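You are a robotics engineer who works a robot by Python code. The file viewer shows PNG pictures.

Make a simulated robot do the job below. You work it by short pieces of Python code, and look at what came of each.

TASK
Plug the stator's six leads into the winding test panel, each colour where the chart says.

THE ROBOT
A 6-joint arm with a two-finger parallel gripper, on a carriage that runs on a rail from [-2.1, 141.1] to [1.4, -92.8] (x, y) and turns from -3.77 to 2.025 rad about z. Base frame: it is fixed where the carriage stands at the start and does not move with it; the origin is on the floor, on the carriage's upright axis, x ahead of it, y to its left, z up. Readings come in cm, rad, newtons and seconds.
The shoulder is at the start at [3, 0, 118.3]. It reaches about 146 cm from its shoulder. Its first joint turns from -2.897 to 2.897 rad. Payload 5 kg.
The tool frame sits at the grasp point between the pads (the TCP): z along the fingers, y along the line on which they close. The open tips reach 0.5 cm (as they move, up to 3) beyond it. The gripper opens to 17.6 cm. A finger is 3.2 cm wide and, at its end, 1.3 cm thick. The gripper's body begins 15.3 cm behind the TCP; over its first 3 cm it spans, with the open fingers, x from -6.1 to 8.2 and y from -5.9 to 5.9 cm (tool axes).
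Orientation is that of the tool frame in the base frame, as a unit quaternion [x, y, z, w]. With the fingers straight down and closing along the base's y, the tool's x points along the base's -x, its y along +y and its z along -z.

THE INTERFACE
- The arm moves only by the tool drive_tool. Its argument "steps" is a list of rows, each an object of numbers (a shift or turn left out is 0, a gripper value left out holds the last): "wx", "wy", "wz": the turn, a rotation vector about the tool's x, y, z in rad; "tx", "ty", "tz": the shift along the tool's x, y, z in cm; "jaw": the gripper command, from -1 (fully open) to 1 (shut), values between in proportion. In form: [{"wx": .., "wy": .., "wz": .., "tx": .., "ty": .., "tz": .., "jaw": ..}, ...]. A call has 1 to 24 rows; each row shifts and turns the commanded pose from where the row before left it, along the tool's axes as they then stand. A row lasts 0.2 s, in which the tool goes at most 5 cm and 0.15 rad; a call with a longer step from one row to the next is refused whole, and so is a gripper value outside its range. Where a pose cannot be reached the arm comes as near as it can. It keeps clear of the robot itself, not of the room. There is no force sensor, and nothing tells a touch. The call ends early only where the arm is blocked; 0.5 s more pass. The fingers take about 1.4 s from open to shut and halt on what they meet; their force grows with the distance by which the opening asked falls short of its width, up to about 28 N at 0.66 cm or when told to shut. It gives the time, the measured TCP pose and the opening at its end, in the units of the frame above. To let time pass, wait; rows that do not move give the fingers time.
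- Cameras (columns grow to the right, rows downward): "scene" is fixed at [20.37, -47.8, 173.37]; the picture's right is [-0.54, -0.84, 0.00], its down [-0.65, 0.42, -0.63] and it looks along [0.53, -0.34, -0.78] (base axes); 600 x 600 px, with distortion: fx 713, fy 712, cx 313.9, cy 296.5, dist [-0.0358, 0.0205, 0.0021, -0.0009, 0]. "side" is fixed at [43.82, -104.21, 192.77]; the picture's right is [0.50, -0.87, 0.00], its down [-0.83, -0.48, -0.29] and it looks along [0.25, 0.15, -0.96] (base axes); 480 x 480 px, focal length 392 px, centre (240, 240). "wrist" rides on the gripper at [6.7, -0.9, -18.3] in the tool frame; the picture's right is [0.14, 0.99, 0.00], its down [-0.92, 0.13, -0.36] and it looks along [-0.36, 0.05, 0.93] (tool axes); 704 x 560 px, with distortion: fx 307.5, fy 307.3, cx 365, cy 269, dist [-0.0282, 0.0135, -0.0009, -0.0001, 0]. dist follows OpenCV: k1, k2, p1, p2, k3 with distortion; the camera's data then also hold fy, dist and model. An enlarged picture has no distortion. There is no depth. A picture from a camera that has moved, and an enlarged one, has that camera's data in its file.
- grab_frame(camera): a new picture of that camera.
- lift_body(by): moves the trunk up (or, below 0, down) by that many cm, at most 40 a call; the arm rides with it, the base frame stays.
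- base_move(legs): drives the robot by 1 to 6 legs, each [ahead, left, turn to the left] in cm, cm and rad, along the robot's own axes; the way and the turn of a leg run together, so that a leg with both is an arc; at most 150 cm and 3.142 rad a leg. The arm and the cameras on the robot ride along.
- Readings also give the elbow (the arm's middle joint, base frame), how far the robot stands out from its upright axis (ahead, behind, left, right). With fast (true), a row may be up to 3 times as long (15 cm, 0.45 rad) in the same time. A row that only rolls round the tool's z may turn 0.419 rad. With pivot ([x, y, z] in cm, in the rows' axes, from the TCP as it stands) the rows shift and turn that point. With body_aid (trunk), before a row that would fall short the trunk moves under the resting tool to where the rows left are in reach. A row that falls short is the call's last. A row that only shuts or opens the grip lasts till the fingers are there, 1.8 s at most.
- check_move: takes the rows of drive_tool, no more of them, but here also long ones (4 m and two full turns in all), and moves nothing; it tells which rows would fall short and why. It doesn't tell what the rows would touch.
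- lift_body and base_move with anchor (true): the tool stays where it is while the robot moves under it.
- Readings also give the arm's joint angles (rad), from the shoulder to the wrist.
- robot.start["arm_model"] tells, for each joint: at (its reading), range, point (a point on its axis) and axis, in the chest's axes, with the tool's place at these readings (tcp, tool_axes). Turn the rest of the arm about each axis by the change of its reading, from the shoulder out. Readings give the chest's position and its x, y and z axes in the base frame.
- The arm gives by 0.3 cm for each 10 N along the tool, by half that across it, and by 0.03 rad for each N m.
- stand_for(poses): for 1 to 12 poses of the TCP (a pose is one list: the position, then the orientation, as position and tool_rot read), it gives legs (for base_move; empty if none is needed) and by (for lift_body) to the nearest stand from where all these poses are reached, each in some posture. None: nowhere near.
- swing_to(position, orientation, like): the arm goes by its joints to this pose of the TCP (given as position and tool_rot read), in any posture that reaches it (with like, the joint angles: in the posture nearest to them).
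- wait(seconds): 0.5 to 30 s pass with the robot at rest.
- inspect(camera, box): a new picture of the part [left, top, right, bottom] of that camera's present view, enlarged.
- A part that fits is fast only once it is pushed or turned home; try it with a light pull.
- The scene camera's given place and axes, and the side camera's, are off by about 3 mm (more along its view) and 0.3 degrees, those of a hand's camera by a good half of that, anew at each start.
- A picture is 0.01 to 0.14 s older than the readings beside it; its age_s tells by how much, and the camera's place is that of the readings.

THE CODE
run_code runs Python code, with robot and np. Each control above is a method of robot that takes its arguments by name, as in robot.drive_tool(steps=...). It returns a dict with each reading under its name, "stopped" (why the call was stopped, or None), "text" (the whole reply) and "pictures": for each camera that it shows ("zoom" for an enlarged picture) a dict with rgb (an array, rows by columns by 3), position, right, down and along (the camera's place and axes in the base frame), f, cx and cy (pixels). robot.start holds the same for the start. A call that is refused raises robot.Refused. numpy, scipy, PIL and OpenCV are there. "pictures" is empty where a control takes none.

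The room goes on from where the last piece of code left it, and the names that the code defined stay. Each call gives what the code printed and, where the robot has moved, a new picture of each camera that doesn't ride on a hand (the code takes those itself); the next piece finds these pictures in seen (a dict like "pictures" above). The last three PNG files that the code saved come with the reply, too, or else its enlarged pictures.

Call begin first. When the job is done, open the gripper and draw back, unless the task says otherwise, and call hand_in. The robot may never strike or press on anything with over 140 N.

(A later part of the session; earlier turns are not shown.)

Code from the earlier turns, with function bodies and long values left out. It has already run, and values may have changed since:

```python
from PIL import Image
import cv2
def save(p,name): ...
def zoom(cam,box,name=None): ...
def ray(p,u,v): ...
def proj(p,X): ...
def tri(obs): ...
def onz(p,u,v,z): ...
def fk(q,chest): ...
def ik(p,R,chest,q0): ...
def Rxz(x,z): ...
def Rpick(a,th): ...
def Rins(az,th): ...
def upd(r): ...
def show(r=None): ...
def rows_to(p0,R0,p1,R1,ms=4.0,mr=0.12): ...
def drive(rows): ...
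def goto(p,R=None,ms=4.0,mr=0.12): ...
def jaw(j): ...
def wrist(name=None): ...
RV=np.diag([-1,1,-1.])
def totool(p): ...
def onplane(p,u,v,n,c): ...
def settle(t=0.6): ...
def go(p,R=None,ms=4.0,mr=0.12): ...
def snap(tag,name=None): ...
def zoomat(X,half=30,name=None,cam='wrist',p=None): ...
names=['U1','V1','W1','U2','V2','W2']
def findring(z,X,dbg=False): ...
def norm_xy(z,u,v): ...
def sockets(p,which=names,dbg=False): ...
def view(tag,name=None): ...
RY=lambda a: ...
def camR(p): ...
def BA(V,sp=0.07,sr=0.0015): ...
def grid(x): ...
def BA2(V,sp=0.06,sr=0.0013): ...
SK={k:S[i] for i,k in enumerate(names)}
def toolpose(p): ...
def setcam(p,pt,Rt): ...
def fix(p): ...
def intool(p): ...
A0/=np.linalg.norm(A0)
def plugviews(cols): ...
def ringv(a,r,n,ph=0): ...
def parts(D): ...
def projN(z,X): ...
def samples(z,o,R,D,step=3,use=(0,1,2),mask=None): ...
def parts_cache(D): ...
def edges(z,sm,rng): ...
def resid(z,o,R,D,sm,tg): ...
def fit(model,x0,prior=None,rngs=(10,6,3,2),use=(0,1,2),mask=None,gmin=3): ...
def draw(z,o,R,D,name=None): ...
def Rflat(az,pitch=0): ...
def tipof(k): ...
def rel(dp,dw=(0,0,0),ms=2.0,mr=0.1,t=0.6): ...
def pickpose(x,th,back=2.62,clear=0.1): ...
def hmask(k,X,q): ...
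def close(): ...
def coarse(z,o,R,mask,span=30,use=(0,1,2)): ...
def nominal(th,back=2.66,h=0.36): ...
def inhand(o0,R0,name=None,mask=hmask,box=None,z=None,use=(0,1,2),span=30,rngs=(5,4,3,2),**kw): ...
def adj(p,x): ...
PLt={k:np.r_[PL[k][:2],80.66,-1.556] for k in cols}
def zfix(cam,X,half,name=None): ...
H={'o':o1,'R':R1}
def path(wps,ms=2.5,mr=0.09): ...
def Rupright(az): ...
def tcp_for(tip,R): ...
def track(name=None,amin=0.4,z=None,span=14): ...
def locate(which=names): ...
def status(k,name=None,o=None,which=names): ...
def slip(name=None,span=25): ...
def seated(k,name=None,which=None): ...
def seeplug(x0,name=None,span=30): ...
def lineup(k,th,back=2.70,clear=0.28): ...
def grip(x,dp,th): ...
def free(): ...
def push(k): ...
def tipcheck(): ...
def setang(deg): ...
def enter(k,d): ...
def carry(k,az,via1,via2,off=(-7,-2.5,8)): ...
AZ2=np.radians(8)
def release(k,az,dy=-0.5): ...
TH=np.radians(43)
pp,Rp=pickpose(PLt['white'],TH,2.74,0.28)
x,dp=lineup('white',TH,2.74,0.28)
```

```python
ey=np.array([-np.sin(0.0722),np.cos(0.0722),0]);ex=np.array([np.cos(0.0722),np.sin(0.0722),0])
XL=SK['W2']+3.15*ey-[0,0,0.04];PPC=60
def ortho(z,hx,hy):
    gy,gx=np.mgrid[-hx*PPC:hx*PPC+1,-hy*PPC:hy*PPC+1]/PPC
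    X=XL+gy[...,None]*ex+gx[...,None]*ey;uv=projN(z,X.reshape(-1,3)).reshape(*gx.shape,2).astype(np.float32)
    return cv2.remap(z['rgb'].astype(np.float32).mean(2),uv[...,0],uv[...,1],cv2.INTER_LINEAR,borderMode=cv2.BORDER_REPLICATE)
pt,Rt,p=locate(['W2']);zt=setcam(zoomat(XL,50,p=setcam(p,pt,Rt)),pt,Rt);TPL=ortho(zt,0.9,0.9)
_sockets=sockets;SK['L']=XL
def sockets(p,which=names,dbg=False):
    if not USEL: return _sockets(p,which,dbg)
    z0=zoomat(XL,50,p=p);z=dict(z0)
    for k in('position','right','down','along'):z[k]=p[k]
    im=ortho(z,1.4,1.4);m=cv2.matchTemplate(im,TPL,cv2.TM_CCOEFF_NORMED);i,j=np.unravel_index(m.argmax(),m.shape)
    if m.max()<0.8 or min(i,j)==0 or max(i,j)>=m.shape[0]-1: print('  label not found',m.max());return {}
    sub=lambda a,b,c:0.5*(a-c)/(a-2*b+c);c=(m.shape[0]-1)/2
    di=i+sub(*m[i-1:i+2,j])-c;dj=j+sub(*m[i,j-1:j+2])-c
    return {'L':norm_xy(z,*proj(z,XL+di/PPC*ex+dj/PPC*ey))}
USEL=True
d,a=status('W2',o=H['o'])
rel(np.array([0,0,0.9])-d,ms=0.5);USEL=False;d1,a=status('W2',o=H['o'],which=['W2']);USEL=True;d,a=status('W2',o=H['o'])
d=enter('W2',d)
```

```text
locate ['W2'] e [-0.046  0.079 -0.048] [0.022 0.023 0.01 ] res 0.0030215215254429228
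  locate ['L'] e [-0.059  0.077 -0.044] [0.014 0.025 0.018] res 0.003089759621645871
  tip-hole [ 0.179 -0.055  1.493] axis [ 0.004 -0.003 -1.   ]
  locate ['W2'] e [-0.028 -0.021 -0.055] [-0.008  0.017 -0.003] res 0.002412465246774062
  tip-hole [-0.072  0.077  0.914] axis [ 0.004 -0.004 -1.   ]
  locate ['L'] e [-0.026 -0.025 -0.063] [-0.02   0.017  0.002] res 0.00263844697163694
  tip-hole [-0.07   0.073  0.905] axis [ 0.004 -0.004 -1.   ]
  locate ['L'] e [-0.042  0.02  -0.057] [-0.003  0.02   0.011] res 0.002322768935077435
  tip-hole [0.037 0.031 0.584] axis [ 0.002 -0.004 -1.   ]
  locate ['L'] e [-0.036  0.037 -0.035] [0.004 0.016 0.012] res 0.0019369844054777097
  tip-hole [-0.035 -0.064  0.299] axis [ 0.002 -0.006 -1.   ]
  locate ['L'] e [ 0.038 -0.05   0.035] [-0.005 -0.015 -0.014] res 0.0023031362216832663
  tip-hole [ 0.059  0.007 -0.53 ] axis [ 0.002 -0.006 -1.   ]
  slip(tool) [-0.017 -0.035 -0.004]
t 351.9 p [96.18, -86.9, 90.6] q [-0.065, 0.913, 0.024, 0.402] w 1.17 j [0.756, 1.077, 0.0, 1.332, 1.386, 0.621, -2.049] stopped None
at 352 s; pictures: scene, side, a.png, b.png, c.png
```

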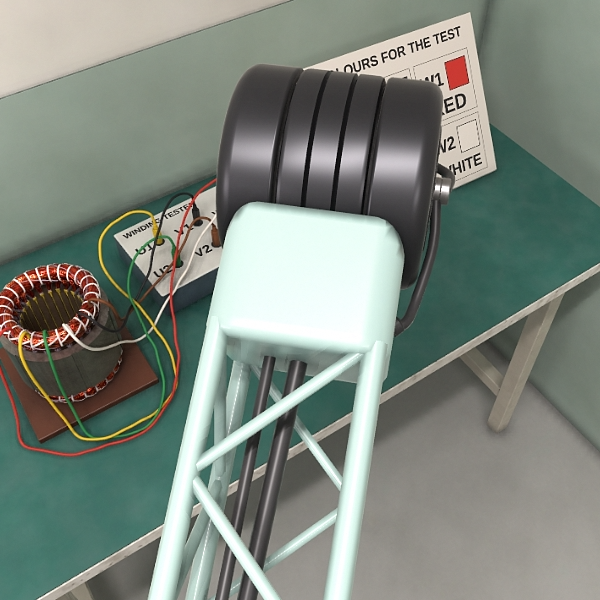

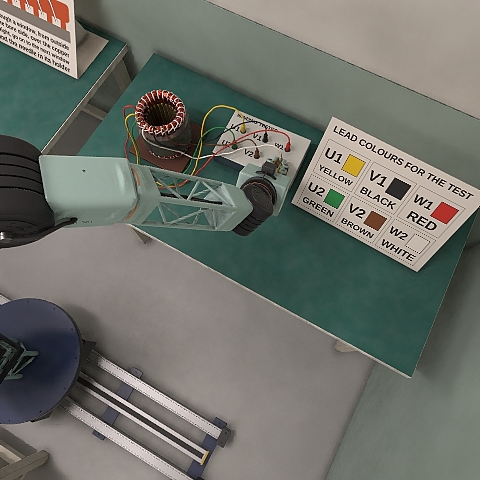

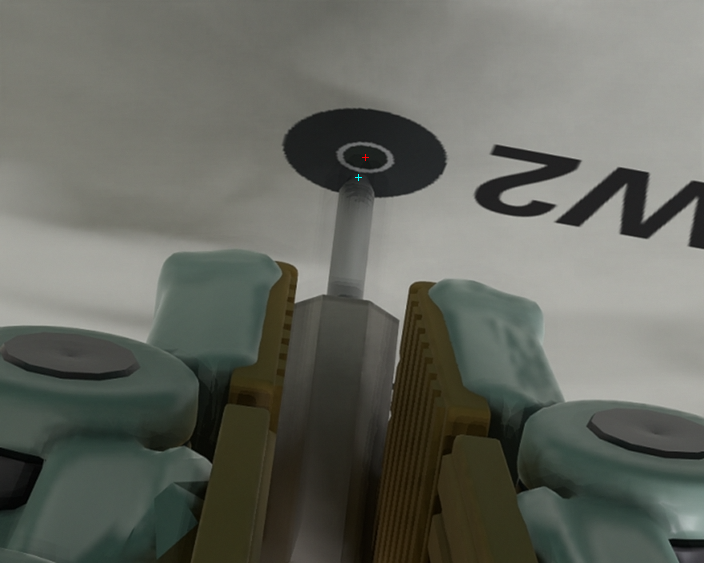

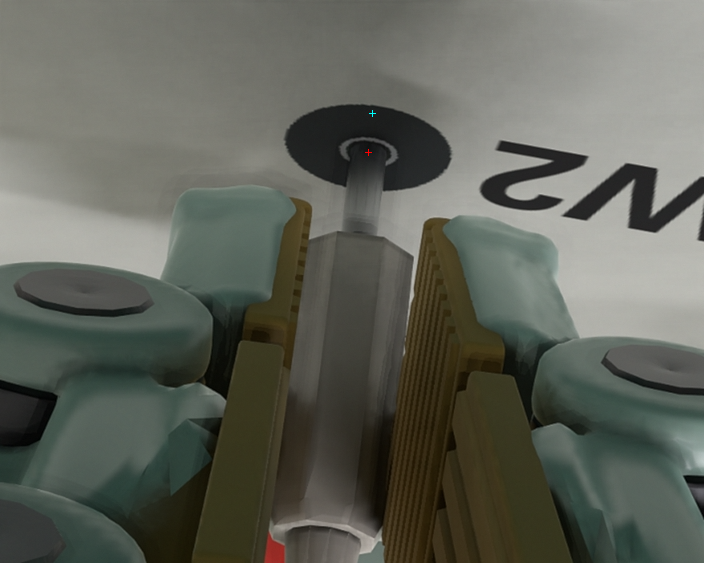

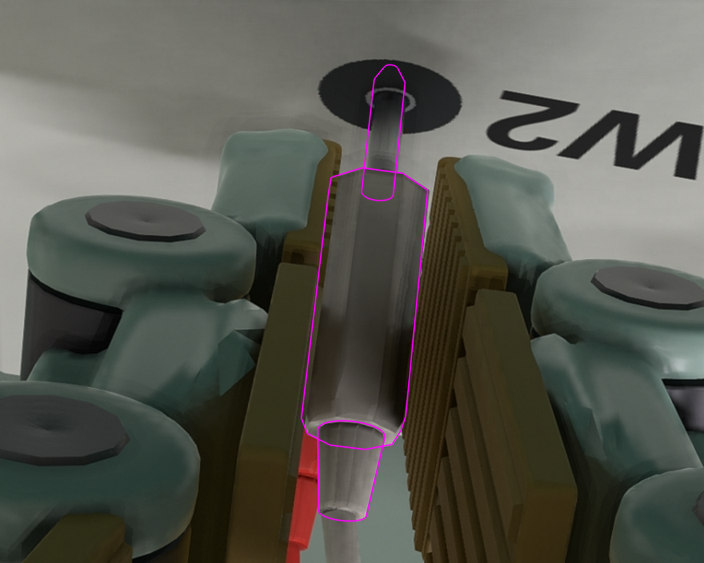

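```python
ok=push('W2');print(ok)
```

```text
slip(tool) [-0.017 -0.035 -0.004]
  locate ['L'] e [-0.036  0.027 -0.048] [-0.002  0.014  0.011] res 0.0019284822935733067
  tip-hole [ 0.069  0.008 -1.004] axis [ 0.005 -0.003 -1.   ]
  slip(tool) [-0.017 -0.035 -0.004]
   cmd 1.00 depth 1.00
  locate ['L'] e [ 0.005 -0.006  0.006] [-0.    -0.002 -0.002] res 0.0003180325109064519
  tip-hole [-0.013 -0.025 -1.245] axis [ 0.009 -0.003 -1.   ]
  slip(tool) [-0.017 -0.035 -0.004]
   cmd 1.50 depth 1.25
  locate ['L'] e [ 0.035 -0.019  0.057] [ 0.006 -0.015 -0.01 ] res 0.002185425705453839
  tip-hole [-0.013 -0.023 -1.413] axis [ 0.013 -0.002 -1.   ]
  slip(tool) [-0.017 -0.035 -0.004]
   cmd 1.90 depth 1.41
  locate ['L'] e [ 0.008 -0.041 -0.01 ] [-0.01  -0.    -0.007] res 0.001564484006168973
  tip-hole [-0.003 -0.02  -1.84 ] axis [ 0.012 -0.004 -1.   ]
  slip(tool) [-0.03  -0.046 -0.009]
   cmd 2.20 depth 1.84
  locate ['L'] e [-0.004 -0.    -0.008] [-0.002  0.002  0.001] res 0.00037711192062479804
  tip-hole [ 0.034  0.003 -1.867] axis [ 0.016 -0.003 -1.   ]
  slip(tool) [-0.03  -0.046 -0.009]
   cmd 2.40 depth 1.87
  locate ['L'] e [ 0.034 -0.051  0.034] [-0.002 -0.011 -0.013] res 0.002237256400492646
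  tip-hole [ 0.006 -0.011 -1.843] axis [ 0.017 -0.003 -1.   ]
  slip(tool) [-0.03  -0.046 -0.009]
   cmd 2.55 depth 1.84
  locate ['L'] e [-0.008 -0.036 -0.041] [-0.015  0.007 -0.003] res 0.0018087861257204407
  tip-hole [-0.013  0.002 -1.85 ] axis [ 0.006 -0.006 -1.   ]
  slip(tool) [-0.041 -0.045 -0.013]
t 361.0 p [96.09, -86.83, 89.24] q [-0.065, 0.913, 0.025, 0.403] w 1.17 j [0.756, 1.093, 0.0, 1.333, 1.41, 0.62, -2.077] stopped None
True
at 362 s; pictures: scene, side, a.png, b.png
```

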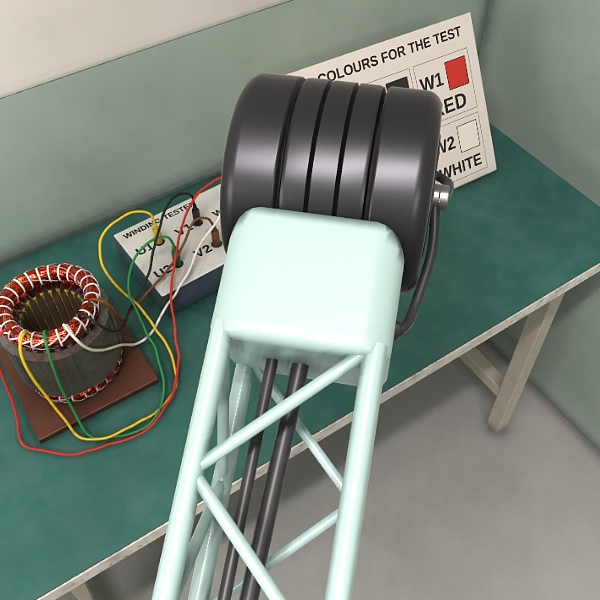

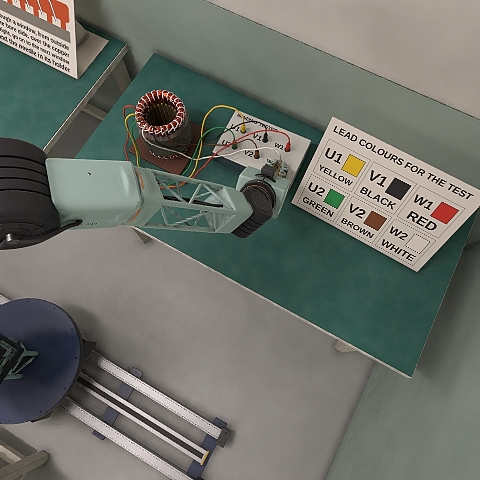

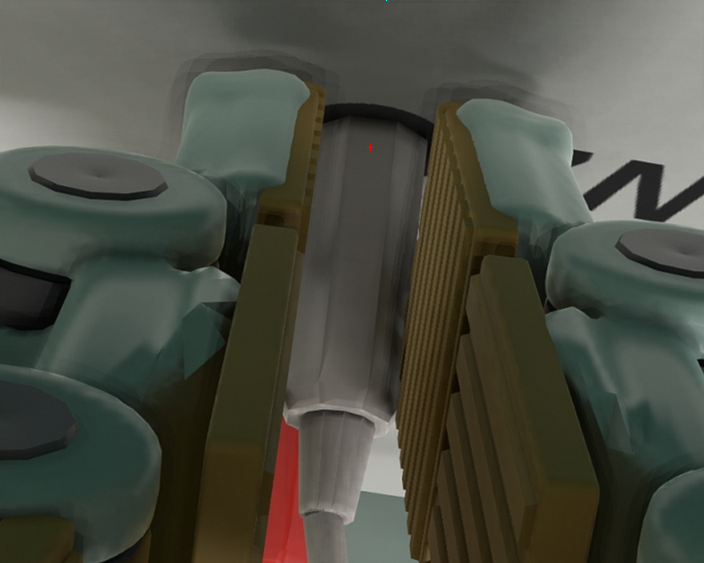

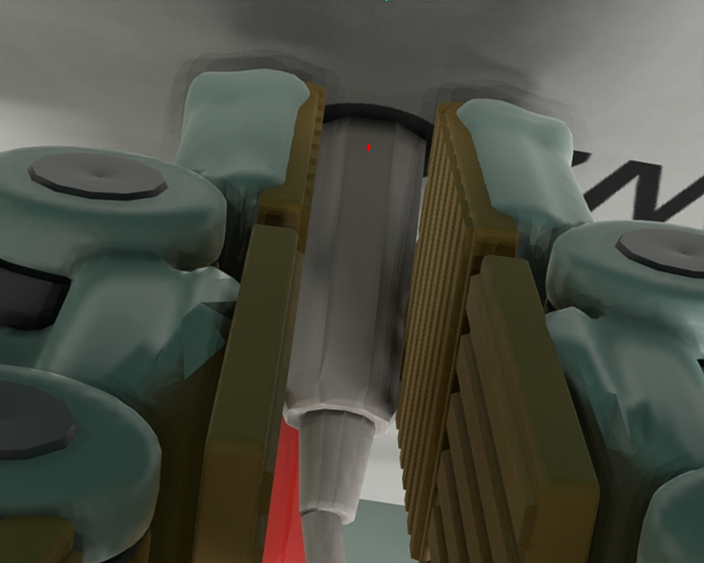

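```python
release('W2',AZ2)
```

```text
label not found 0.17856914
  locate [] e [0. 0. 0.] [0. 0. 0.] res None
  seated W2 [ 0.004  0.001  0.118  0.005 -0.057  0.015] rms 0.22 187
t 368.4 p [85.2, -89.05, 94.82] q [-0.065, 0.913, 0.026, 0.402] w 2.67 j [0.857, 0.96, 0.0, 1.525, 1.422, 0.674, -2.192] stopped None
at 368 s; pictures: scene, side, a.png, b.png, c.png
```

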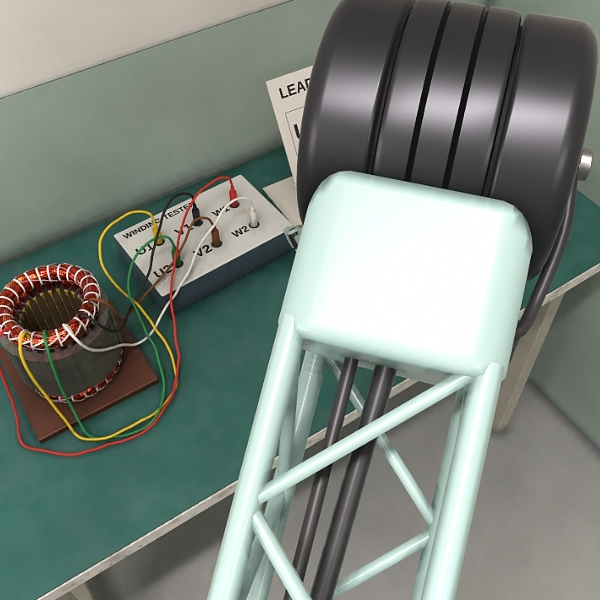

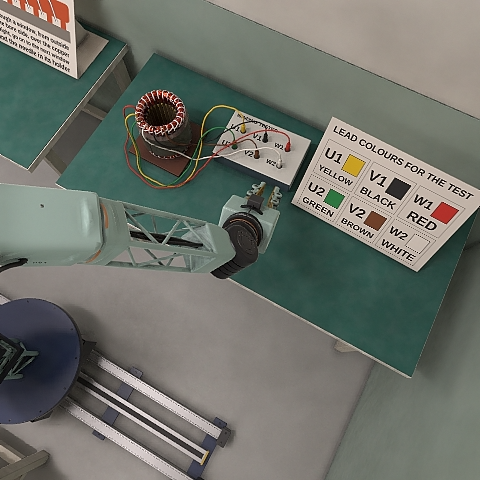

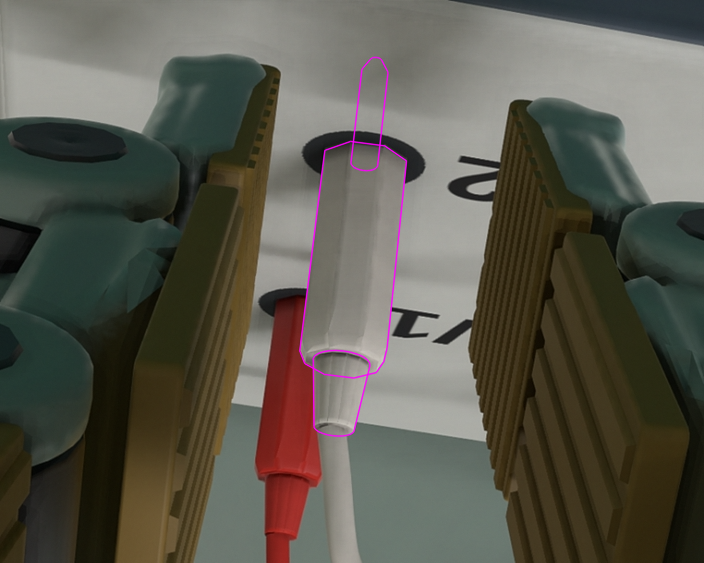

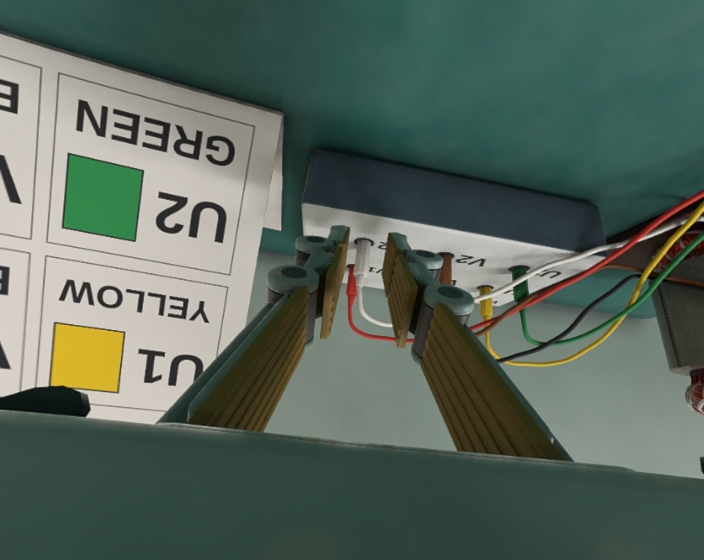

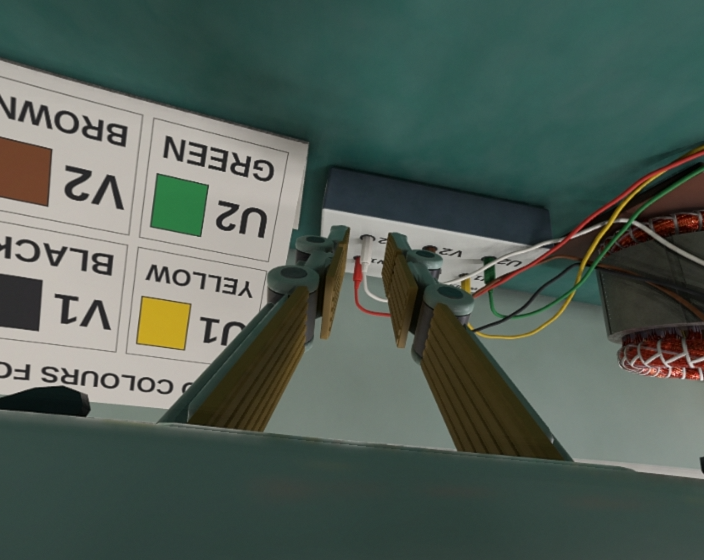

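```python
go([85,-84,99],Rins(np.radians(12),np.radians(36)));settle(2)
p=wrist();pf=fix(p)
z=zoomat([101,-79,88],120,'a.png',p=pf);Image.fromarray(z['rgb'][::-1,::-1]).save('a.png')
tiles=[]
for k in names:
    z=fix(zoomat(SK[k]+[0,0,1.5],40,p=pf));u,v=proj(z,SK[k]+[0,0,1.7]);u,v=int(u),int(v)
    im=cv2.copyMakeBorder(z['rgb'],250,250,250,250,cv2.BORDER_CONSTANT)[v+30:v+470,u+90:u+410][::-1,::-1];tiles.append(im)
Image.fromarray(np.vstack([np.hstack(tiles[:3]),np.hstack(tiles[3:])])).save('b.png')
```

```text
go [ 85. -84.  99.] err [0.01 0.01 0.08] [ 0.003  0.004 -0.001]
at 372 s; pictures: scene, side, a.png, b.png
```

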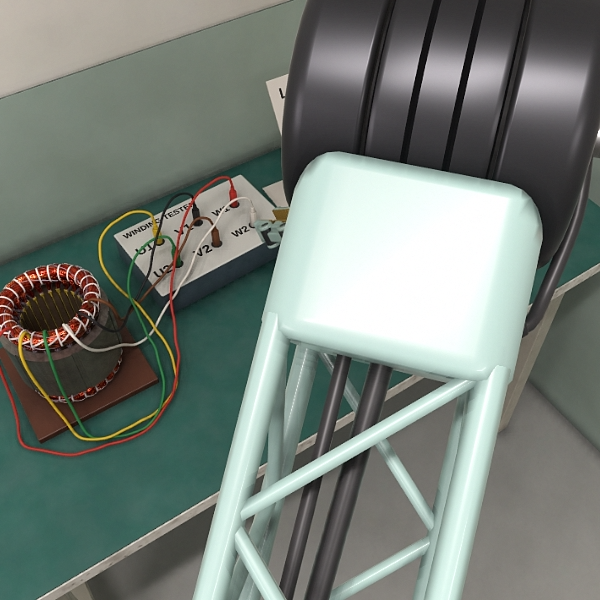

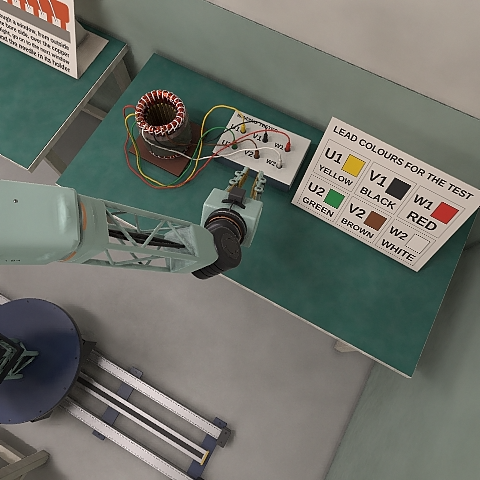

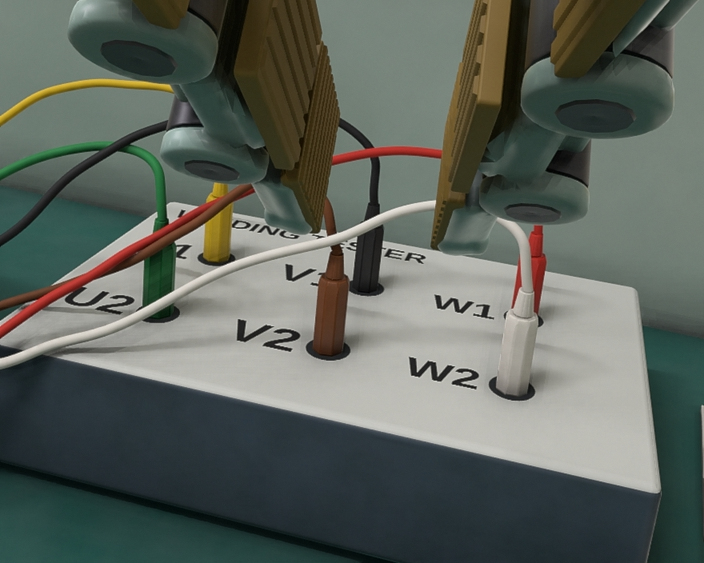

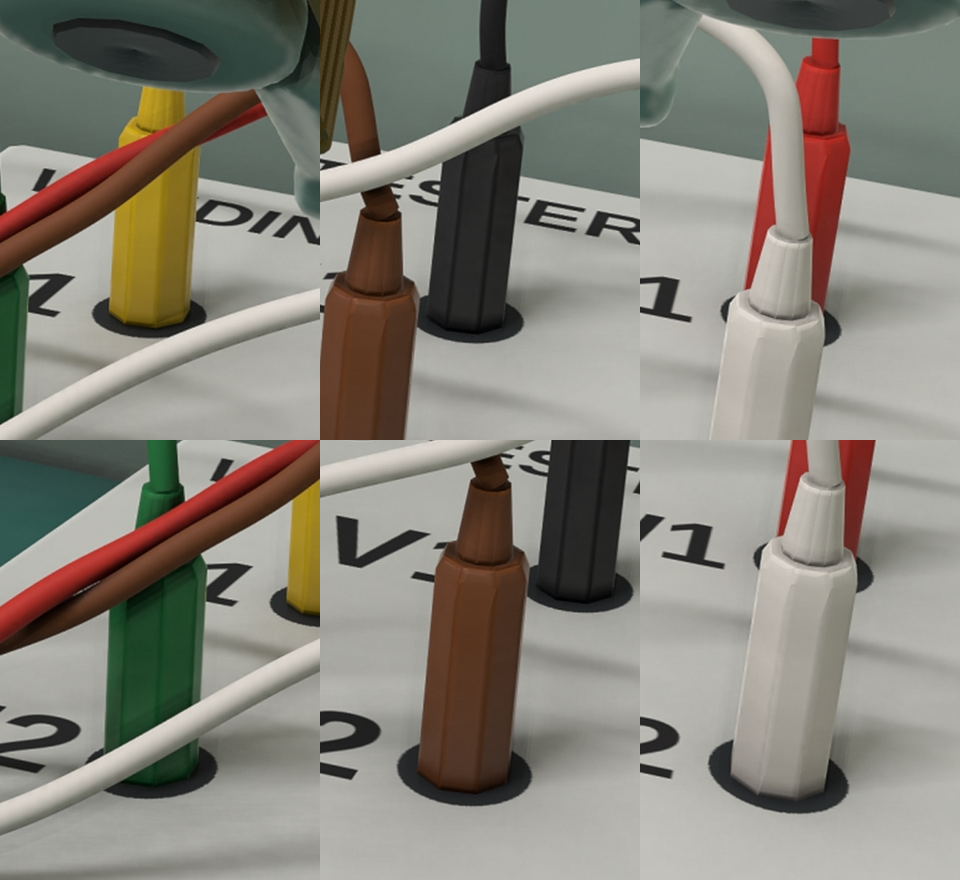

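```python
zoomat(SK['V2']+[0,0,5],30,'a.png',p=pf)
path([([72,-86,108],Rins(np.radians(8),np.radians(60))),([62,-88,114],RV),([35,-100,118],RV)],ms=3.5,mr=0.1)
jaw(-1);settle(3);show()
zoom('scene',[90,150,310,340],'b.png');zoom('side',[115,80,315,220],'c.png');
```

```text
path err [ 0.02 -0.05 -0.12] [-0.002 -0.004  0.002]
t 381.3 p [35.01, -100.05, 117.88] q [-0.001, 1.0, -0.001, 0.002] w 17.61 j [1.168, 0.555, 0.0, 1.553, 0.002, 1.031, -1.171] stopped None
at 381 s; pictures: scene, side, a.png, b.png, c.png
```

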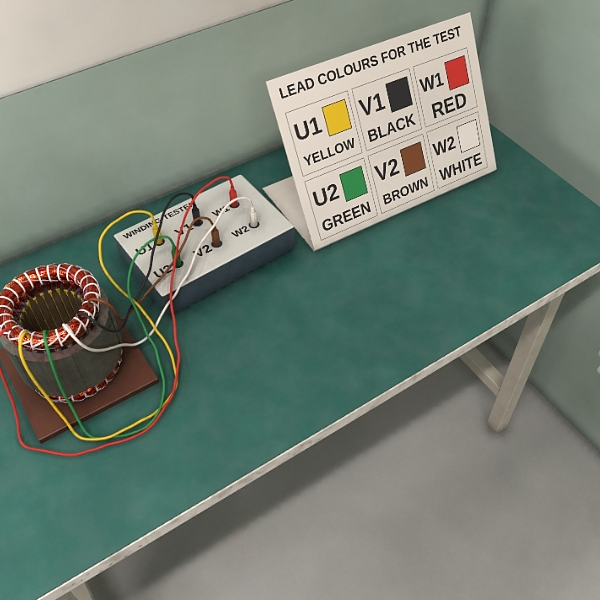

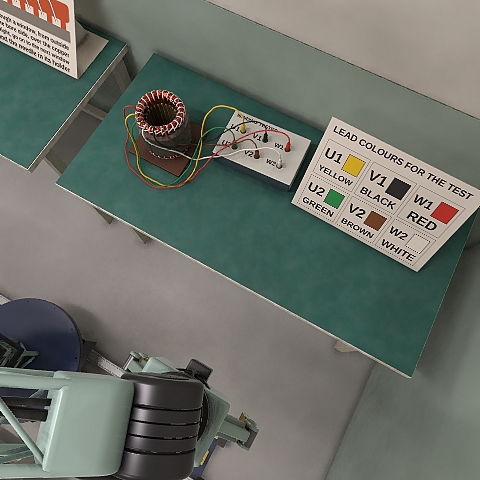

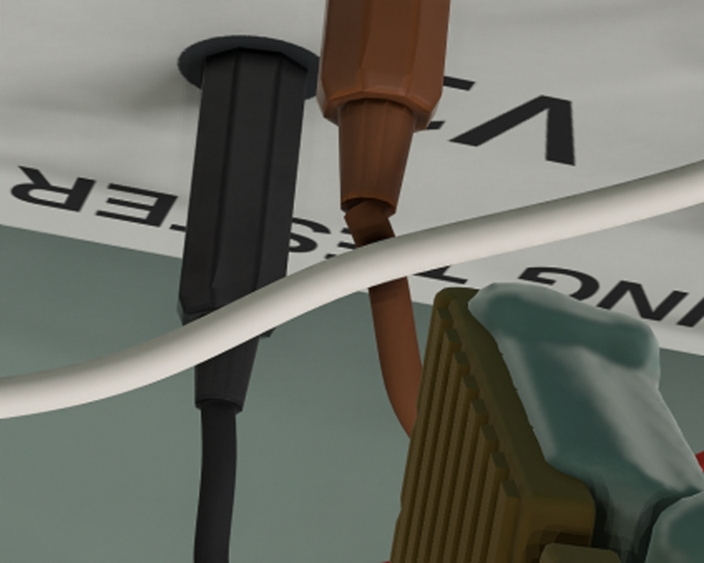

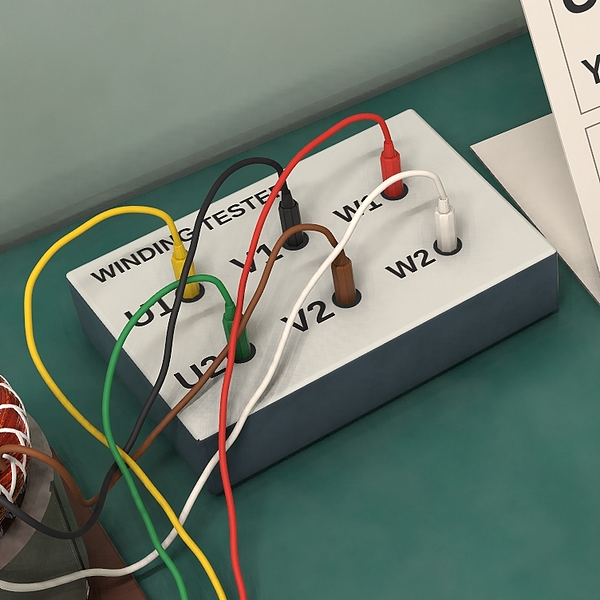

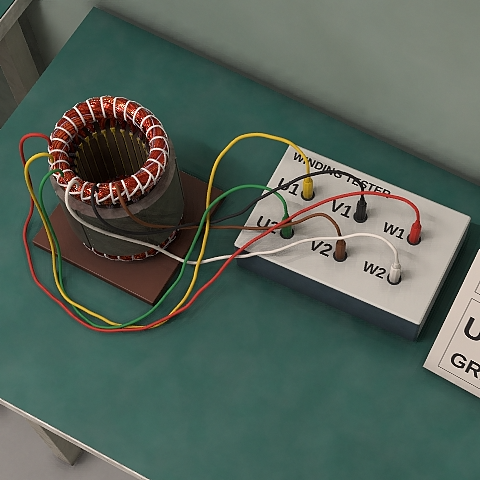

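Request:
hand_in()

```text
Handed in.
```

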